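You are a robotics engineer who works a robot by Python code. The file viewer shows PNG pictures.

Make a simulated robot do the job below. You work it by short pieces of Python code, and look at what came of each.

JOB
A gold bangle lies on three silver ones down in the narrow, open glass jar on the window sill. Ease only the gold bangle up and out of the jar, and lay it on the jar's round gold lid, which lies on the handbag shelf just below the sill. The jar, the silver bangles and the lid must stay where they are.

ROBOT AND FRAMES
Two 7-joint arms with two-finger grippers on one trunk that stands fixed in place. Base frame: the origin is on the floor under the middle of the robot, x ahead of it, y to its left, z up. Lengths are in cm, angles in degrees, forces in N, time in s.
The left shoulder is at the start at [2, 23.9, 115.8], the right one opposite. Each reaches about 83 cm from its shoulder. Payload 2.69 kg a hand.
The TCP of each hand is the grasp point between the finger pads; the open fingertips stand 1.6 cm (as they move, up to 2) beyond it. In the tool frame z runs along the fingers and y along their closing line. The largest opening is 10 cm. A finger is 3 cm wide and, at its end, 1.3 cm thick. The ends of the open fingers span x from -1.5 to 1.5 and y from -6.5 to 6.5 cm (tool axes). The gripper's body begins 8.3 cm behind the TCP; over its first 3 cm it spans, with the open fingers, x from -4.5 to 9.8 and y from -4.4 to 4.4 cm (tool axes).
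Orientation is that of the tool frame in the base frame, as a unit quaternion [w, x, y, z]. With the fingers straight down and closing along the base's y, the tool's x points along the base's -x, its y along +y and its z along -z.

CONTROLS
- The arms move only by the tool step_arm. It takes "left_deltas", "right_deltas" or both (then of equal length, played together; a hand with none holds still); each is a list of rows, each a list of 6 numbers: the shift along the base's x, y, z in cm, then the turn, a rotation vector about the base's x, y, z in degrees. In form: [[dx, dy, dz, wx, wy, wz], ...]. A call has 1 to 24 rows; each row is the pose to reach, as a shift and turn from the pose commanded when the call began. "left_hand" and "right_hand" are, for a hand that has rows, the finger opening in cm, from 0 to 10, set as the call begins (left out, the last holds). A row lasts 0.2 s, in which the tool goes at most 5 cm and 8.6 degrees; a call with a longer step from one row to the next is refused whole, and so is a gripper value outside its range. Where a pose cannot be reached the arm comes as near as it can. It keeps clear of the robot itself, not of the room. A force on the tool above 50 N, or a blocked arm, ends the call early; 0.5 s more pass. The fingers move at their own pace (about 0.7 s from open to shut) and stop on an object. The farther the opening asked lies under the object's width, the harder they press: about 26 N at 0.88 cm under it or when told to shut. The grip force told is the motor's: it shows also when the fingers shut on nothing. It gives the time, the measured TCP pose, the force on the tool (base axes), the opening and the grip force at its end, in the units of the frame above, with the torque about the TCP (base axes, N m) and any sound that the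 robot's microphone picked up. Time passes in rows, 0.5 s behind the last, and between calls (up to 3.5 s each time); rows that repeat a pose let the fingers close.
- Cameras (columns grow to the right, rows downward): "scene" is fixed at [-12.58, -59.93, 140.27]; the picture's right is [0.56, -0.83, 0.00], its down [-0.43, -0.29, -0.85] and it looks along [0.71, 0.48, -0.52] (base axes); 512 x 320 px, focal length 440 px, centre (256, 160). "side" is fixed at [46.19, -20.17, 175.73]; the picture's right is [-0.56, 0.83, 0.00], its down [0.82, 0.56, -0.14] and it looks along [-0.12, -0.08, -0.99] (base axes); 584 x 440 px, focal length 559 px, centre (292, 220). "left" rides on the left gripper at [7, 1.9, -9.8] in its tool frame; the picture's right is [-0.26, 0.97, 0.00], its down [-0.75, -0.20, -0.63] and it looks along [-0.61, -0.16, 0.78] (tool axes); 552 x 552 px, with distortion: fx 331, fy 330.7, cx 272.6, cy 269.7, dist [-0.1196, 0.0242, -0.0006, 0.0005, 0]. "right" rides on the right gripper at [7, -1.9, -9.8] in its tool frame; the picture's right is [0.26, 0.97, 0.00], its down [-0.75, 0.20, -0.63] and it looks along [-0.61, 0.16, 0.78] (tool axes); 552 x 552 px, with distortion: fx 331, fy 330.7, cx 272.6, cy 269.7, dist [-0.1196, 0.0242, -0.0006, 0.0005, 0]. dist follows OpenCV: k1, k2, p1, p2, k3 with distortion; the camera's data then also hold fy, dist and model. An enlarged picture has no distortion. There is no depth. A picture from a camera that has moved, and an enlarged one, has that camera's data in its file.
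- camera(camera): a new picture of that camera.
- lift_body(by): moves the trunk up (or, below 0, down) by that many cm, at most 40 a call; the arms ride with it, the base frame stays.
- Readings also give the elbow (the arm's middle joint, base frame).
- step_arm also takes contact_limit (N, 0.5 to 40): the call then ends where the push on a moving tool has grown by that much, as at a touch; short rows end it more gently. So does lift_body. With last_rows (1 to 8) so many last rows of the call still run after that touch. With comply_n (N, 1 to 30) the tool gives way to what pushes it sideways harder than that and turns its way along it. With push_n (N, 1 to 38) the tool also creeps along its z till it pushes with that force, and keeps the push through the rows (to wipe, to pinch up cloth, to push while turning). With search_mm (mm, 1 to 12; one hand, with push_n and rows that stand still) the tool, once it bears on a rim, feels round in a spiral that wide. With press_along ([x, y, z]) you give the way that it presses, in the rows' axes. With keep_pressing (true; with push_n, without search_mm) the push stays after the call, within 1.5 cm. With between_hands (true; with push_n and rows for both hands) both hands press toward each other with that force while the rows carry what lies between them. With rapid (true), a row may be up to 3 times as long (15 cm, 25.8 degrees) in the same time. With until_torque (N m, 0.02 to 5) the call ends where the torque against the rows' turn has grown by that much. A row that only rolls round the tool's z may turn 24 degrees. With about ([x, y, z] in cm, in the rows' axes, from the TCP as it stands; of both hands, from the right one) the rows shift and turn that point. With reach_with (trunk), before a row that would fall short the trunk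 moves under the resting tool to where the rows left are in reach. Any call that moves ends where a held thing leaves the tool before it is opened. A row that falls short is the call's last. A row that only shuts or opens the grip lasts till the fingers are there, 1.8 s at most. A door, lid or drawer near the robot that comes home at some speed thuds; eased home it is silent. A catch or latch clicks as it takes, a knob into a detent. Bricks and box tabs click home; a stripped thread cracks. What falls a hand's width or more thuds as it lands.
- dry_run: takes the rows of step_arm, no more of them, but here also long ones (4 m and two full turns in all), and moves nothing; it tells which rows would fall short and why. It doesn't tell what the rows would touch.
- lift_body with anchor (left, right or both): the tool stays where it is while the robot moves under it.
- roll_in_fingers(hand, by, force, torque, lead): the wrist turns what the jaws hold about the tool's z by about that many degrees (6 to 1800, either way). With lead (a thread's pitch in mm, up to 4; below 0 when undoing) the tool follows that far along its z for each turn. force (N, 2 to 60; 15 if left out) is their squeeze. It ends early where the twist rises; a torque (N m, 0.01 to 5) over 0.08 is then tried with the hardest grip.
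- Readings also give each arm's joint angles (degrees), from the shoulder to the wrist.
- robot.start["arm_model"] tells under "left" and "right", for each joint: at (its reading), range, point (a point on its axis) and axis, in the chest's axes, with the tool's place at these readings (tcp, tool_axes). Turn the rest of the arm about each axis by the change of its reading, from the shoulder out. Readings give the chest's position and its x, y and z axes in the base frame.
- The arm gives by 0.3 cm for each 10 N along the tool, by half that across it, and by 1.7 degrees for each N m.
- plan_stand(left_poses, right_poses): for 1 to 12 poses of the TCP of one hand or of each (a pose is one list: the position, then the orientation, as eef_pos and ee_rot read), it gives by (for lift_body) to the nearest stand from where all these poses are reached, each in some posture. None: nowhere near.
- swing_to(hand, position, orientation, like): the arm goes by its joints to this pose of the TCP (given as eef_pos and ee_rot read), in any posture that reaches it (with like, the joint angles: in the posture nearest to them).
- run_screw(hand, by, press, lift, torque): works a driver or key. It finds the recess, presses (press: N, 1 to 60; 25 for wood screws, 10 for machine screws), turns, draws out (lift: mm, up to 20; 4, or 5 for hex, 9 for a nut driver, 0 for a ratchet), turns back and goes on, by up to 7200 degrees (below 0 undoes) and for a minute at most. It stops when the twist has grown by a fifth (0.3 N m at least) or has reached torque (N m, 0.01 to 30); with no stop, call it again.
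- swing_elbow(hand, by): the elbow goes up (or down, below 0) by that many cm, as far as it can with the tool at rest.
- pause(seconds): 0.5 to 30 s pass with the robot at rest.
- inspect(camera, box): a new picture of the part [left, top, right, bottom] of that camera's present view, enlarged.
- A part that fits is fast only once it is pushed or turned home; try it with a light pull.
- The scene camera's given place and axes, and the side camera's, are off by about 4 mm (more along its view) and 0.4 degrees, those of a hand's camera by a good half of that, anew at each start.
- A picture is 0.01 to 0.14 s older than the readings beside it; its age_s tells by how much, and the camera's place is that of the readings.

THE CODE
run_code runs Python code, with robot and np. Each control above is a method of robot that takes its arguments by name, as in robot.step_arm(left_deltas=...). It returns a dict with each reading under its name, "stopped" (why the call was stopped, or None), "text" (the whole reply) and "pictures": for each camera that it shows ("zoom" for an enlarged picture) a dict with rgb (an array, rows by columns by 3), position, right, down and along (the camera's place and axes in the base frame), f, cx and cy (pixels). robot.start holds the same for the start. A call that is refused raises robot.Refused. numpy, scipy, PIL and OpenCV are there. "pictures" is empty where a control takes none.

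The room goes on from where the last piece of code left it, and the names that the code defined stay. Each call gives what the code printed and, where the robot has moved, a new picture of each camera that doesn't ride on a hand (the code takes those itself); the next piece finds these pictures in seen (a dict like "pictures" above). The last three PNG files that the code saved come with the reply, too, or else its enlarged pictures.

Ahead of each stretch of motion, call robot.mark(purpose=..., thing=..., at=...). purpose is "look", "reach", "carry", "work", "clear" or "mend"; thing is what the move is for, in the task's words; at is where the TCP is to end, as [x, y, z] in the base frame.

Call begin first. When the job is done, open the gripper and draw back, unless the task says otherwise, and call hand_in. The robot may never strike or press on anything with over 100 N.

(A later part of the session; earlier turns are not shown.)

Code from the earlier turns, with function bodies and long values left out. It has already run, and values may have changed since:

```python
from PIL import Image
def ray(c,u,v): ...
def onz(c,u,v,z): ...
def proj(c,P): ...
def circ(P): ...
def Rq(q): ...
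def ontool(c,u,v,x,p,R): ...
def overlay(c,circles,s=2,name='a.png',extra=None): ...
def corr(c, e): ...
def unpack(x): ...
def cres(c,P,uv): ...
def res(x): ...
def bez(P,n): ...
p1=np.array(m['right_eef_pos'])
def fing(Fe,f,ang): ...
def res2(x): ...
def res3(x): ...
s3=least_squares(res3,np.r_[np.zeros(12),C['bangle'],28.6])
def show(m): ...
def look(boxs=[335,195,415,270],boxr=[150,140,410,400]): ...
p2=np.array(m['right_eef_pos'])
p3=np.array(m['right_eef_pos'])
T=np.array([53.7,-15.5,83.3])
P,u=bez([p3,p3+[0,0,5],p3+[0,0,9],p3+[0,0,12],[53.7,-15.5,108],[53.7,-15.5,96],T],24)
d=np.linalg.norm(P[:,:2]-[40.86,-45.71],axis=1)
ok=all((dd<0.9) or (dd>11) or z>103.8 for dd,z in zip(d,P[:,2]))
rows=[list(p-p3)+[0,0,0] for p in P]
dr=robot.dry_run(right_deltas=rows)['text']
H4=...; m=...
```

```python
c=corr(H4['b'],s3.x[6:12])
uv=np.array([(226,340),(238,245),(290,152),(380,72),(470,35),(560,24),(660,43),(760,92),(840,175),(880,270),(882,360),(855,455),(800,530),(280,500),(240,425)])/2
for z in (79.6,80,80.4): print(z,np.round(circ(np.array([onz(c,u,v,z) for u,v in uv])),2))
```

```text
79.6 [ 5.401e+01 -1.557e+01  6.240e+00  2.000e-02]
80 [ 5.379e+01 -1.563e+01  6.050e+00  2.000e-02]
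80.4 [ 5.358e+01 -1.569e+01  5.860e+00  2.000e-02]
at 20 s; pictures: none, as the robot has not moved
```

```python
p4=np.array(m['right_eef_pos'])
dz=[-.25,-.55,-.8,-.95,-1.07,-1.19,-1.31,-1.43,-1.55]
rows=[[.1*min(1,(i+1)/3),-.17*min(1,(i+1)/3),z,0,0,0] for i,z in enumerate(dz)]
robot.mark(purpose='carry',thing='gold bangle',at=[53.6,-15.6,82.1])
m=robot.step_arm(right_deltas=rows,contact_limit=2.5);show(m)
H5=look([220,165,295,235],[60,60,490,490])
```

```text
{'stopped': "stopped in row 7 (right hand): the force on the tool changed by as much as was asked; the commanded pose now lies on the row's line, as far along as the tool got", 't': 22.5, 'right_eef_pos': [53.78, -15.85, 82.26], 'right_ee_rot': [0.002, 0.0, 1.0, 0.001], 'right_force': [1.0, -0.2, -0.6], 'right_ft_torque': [-0.03, 0.01, 0.01], 'right_grip_width': 2.36, 'right_finger_force': 0.2, 'right_elbow': [31.72, -17.54, 125.81]} ["stopped in row 7 (right hand): the force on the tool changed by as much as was asked; the commanded pose now lies on the row's line, as far along as the tool got"]
at 23 s; pictures: scene, side, a.png, b.png
```

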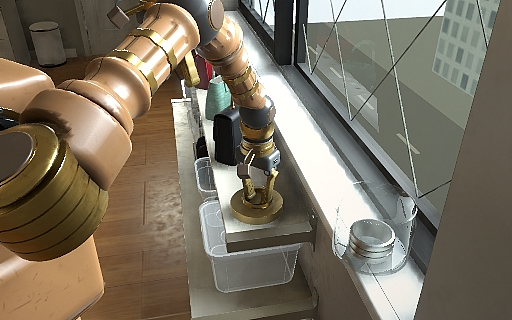

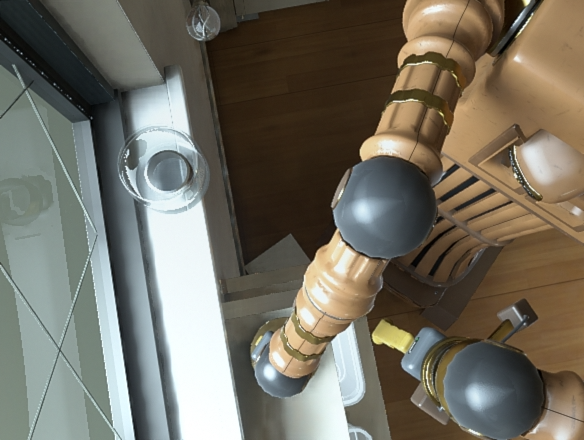

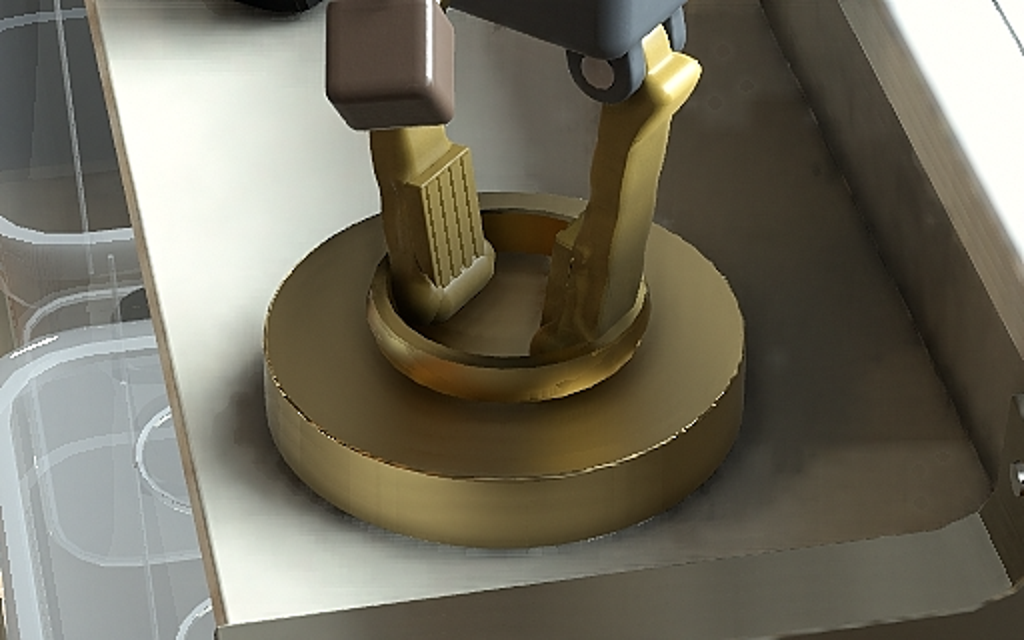

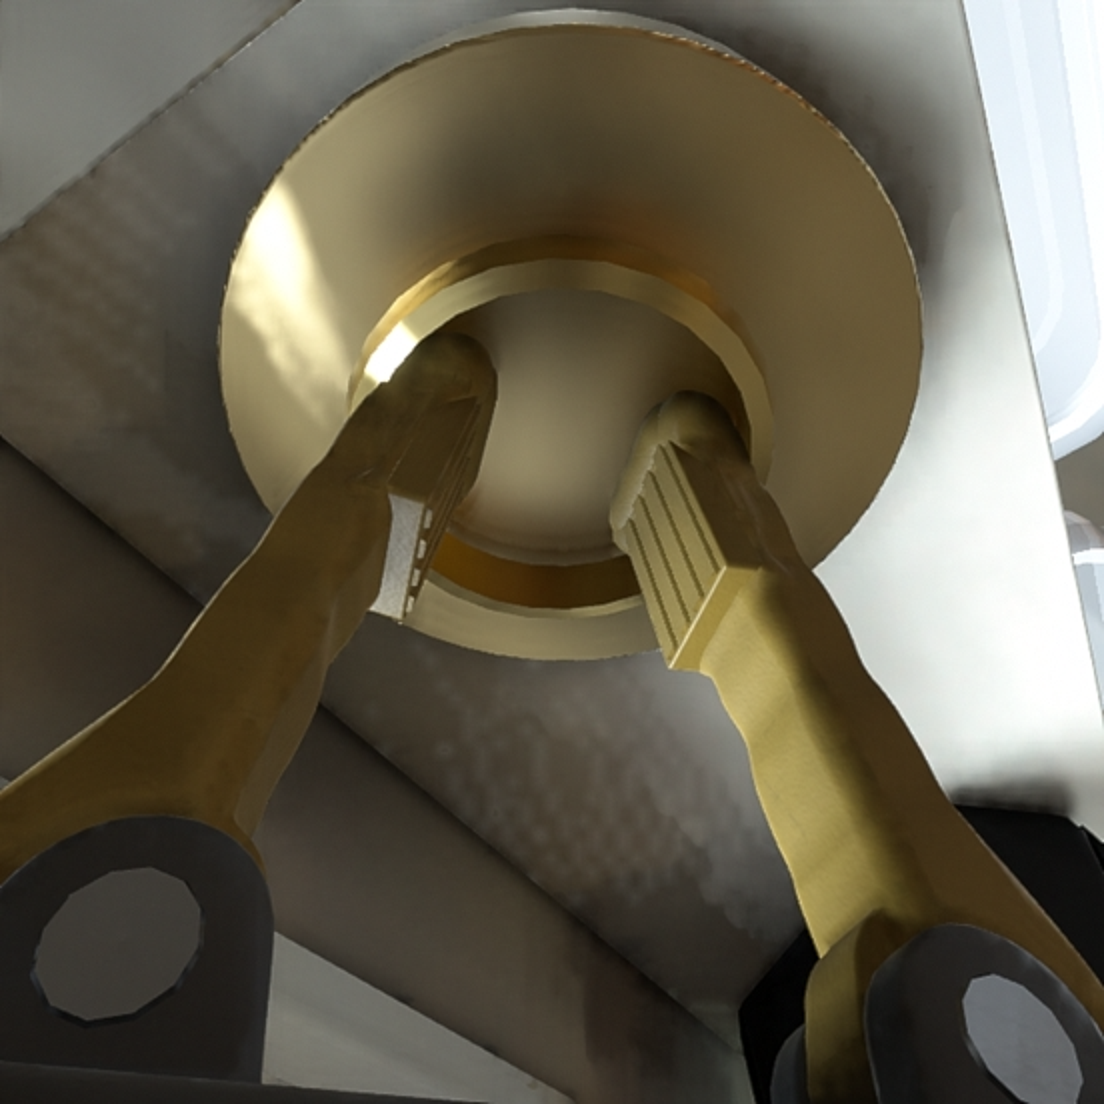

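```python
p5=np.array(m['right_eef_pos'])
robot.mark(purpose='clear',thing='gold bangle',at=[50.8,-22.8,101.3])
m=robot.step_arm(right_deltas=[[0]*6]*4+[[0,0,z,0,0,0] for z in (.3,1.0,2.2,3.4,4.0)],right_hand=1.3);show(m)
if m['stopped'] is None and m['right_grip_width']<1.6:
    P,u=bez([[0,0,0],[0,0,8],[0,0,12],[-3,-7,15]],10)
    m=robot.step_arm(right_deltas=[list(p)+[0,0,0] for p in P],right_hand=10);show(m)
K={}
K['a']=robot.inspect(camera='scene',box=[220,175,295,235])['pictures']['zoom']
K['b']=robot.inspect(camera='scene',box=[335,205,410,265])['pictures']['zoom']
K['c']=robot.inspect(camera='side',box=[236,310,336,395])['pictures']['zoom']
for n,z in K.items():
    Image.fromarray(z['rgb']).resize((z['rgb'].shape[1]*2,z['rgb'].shape[0]*2),Image.BICUBIC).save(n+'.png')
```

```text
{'stopped': None, 't': 25.6, 'right_eef_pos': [53.75, -15.73, 86.21], 'right_ee_rot': [0.001, 0.0, 1.0, 0.0], 'right_force': [-0.6, -0.7, 0.3], 'right_ft_torque': [0.03, 0.0, 0.02], 'right_grip_width': 1.34, 'right_finger_force': 0.1, 'right_elbow': [30.94, -17.7, 129.13]} []
{'stopped': None, 't': 28.0, 'right_eef_pos': [50.76, -22.74, 101.24], 'right_ee_rot': [0.0, -0.001, 1.0, 0.001], 'right_force': [-0.7, -0.5, 0.5], 'right_ft_torque': [0.02, -0.04, -0.02], 'right_grip_width': 10.0, 'right_finger_force': 0.0, 'right_elbow': [23.68, -21.91, 139.43]} []
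at 28 s; pictures: scene, side, a.png, b.png, c.png
```

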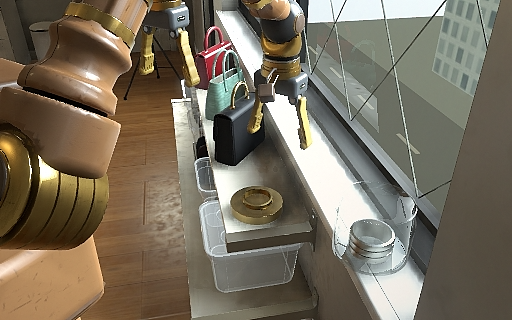

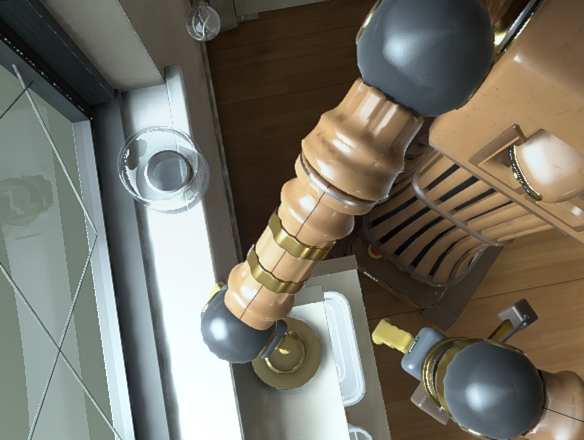

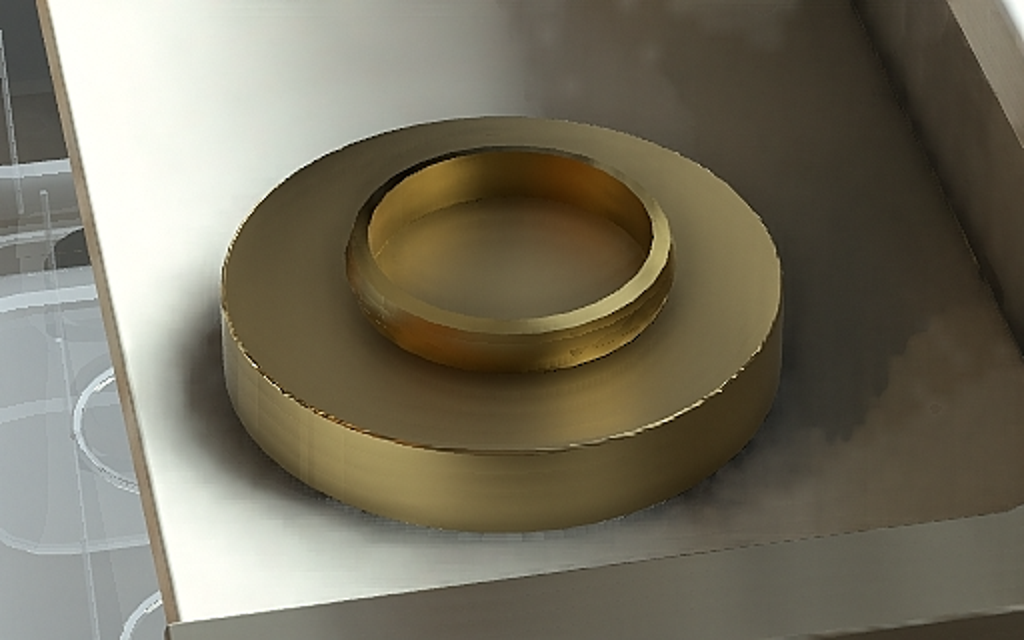

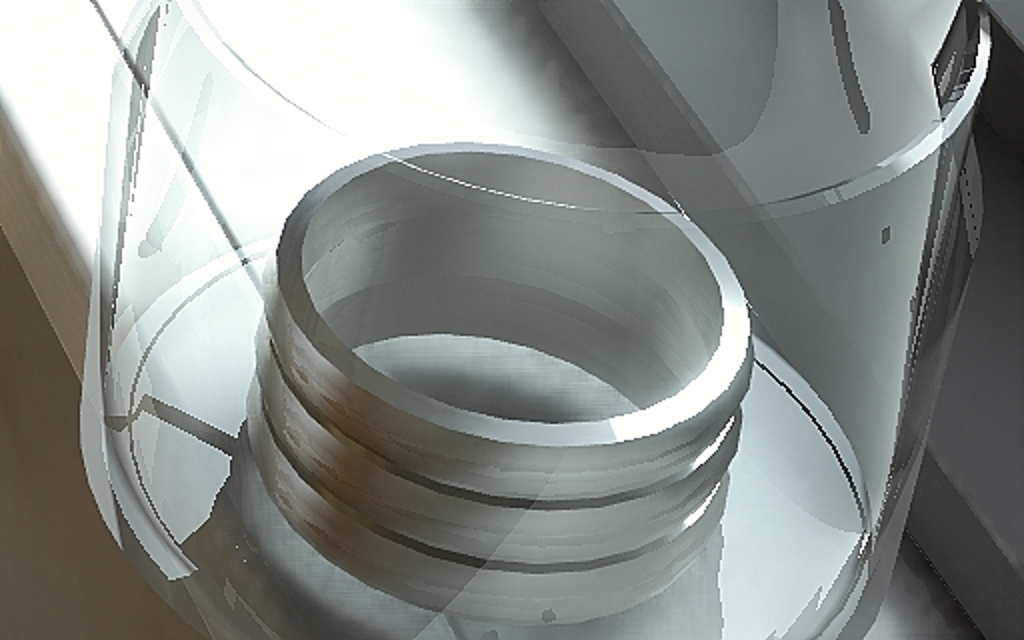

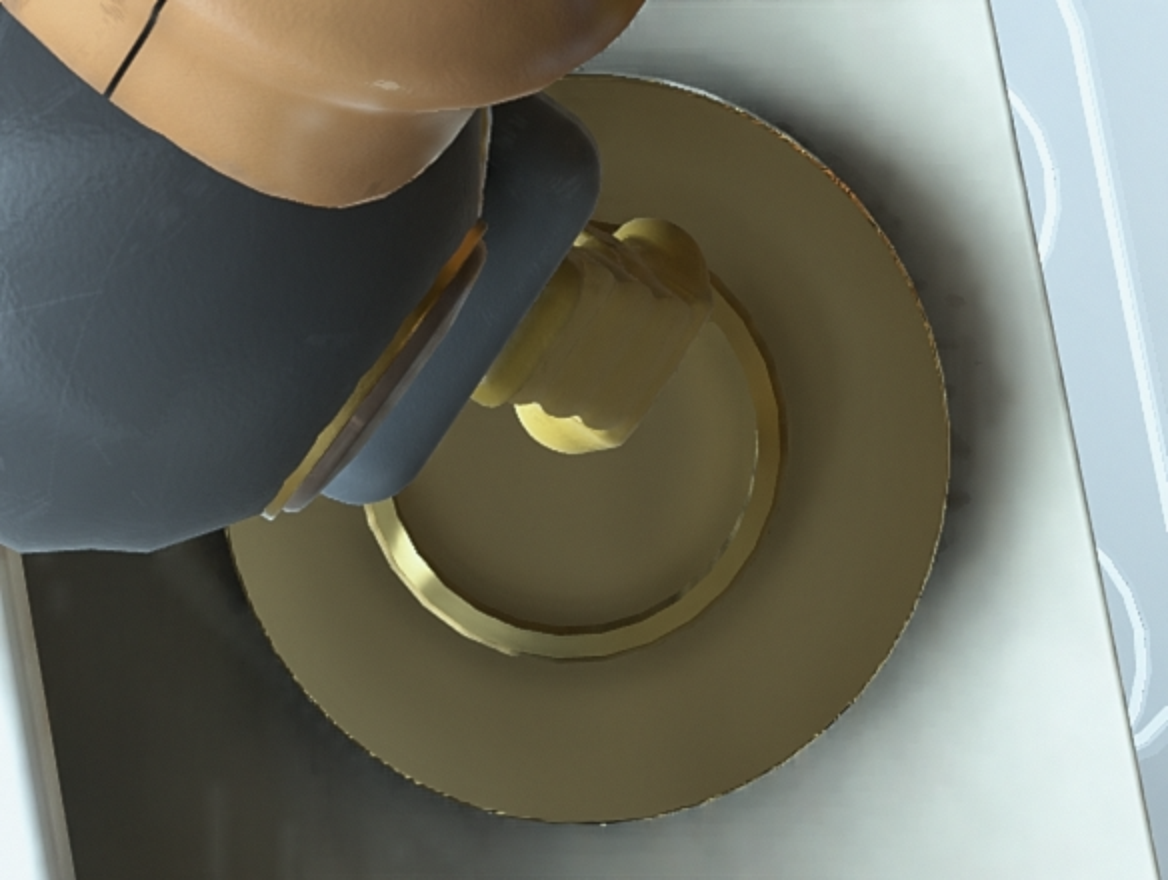

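Request:
hand_in()

```text
Handed in.
```

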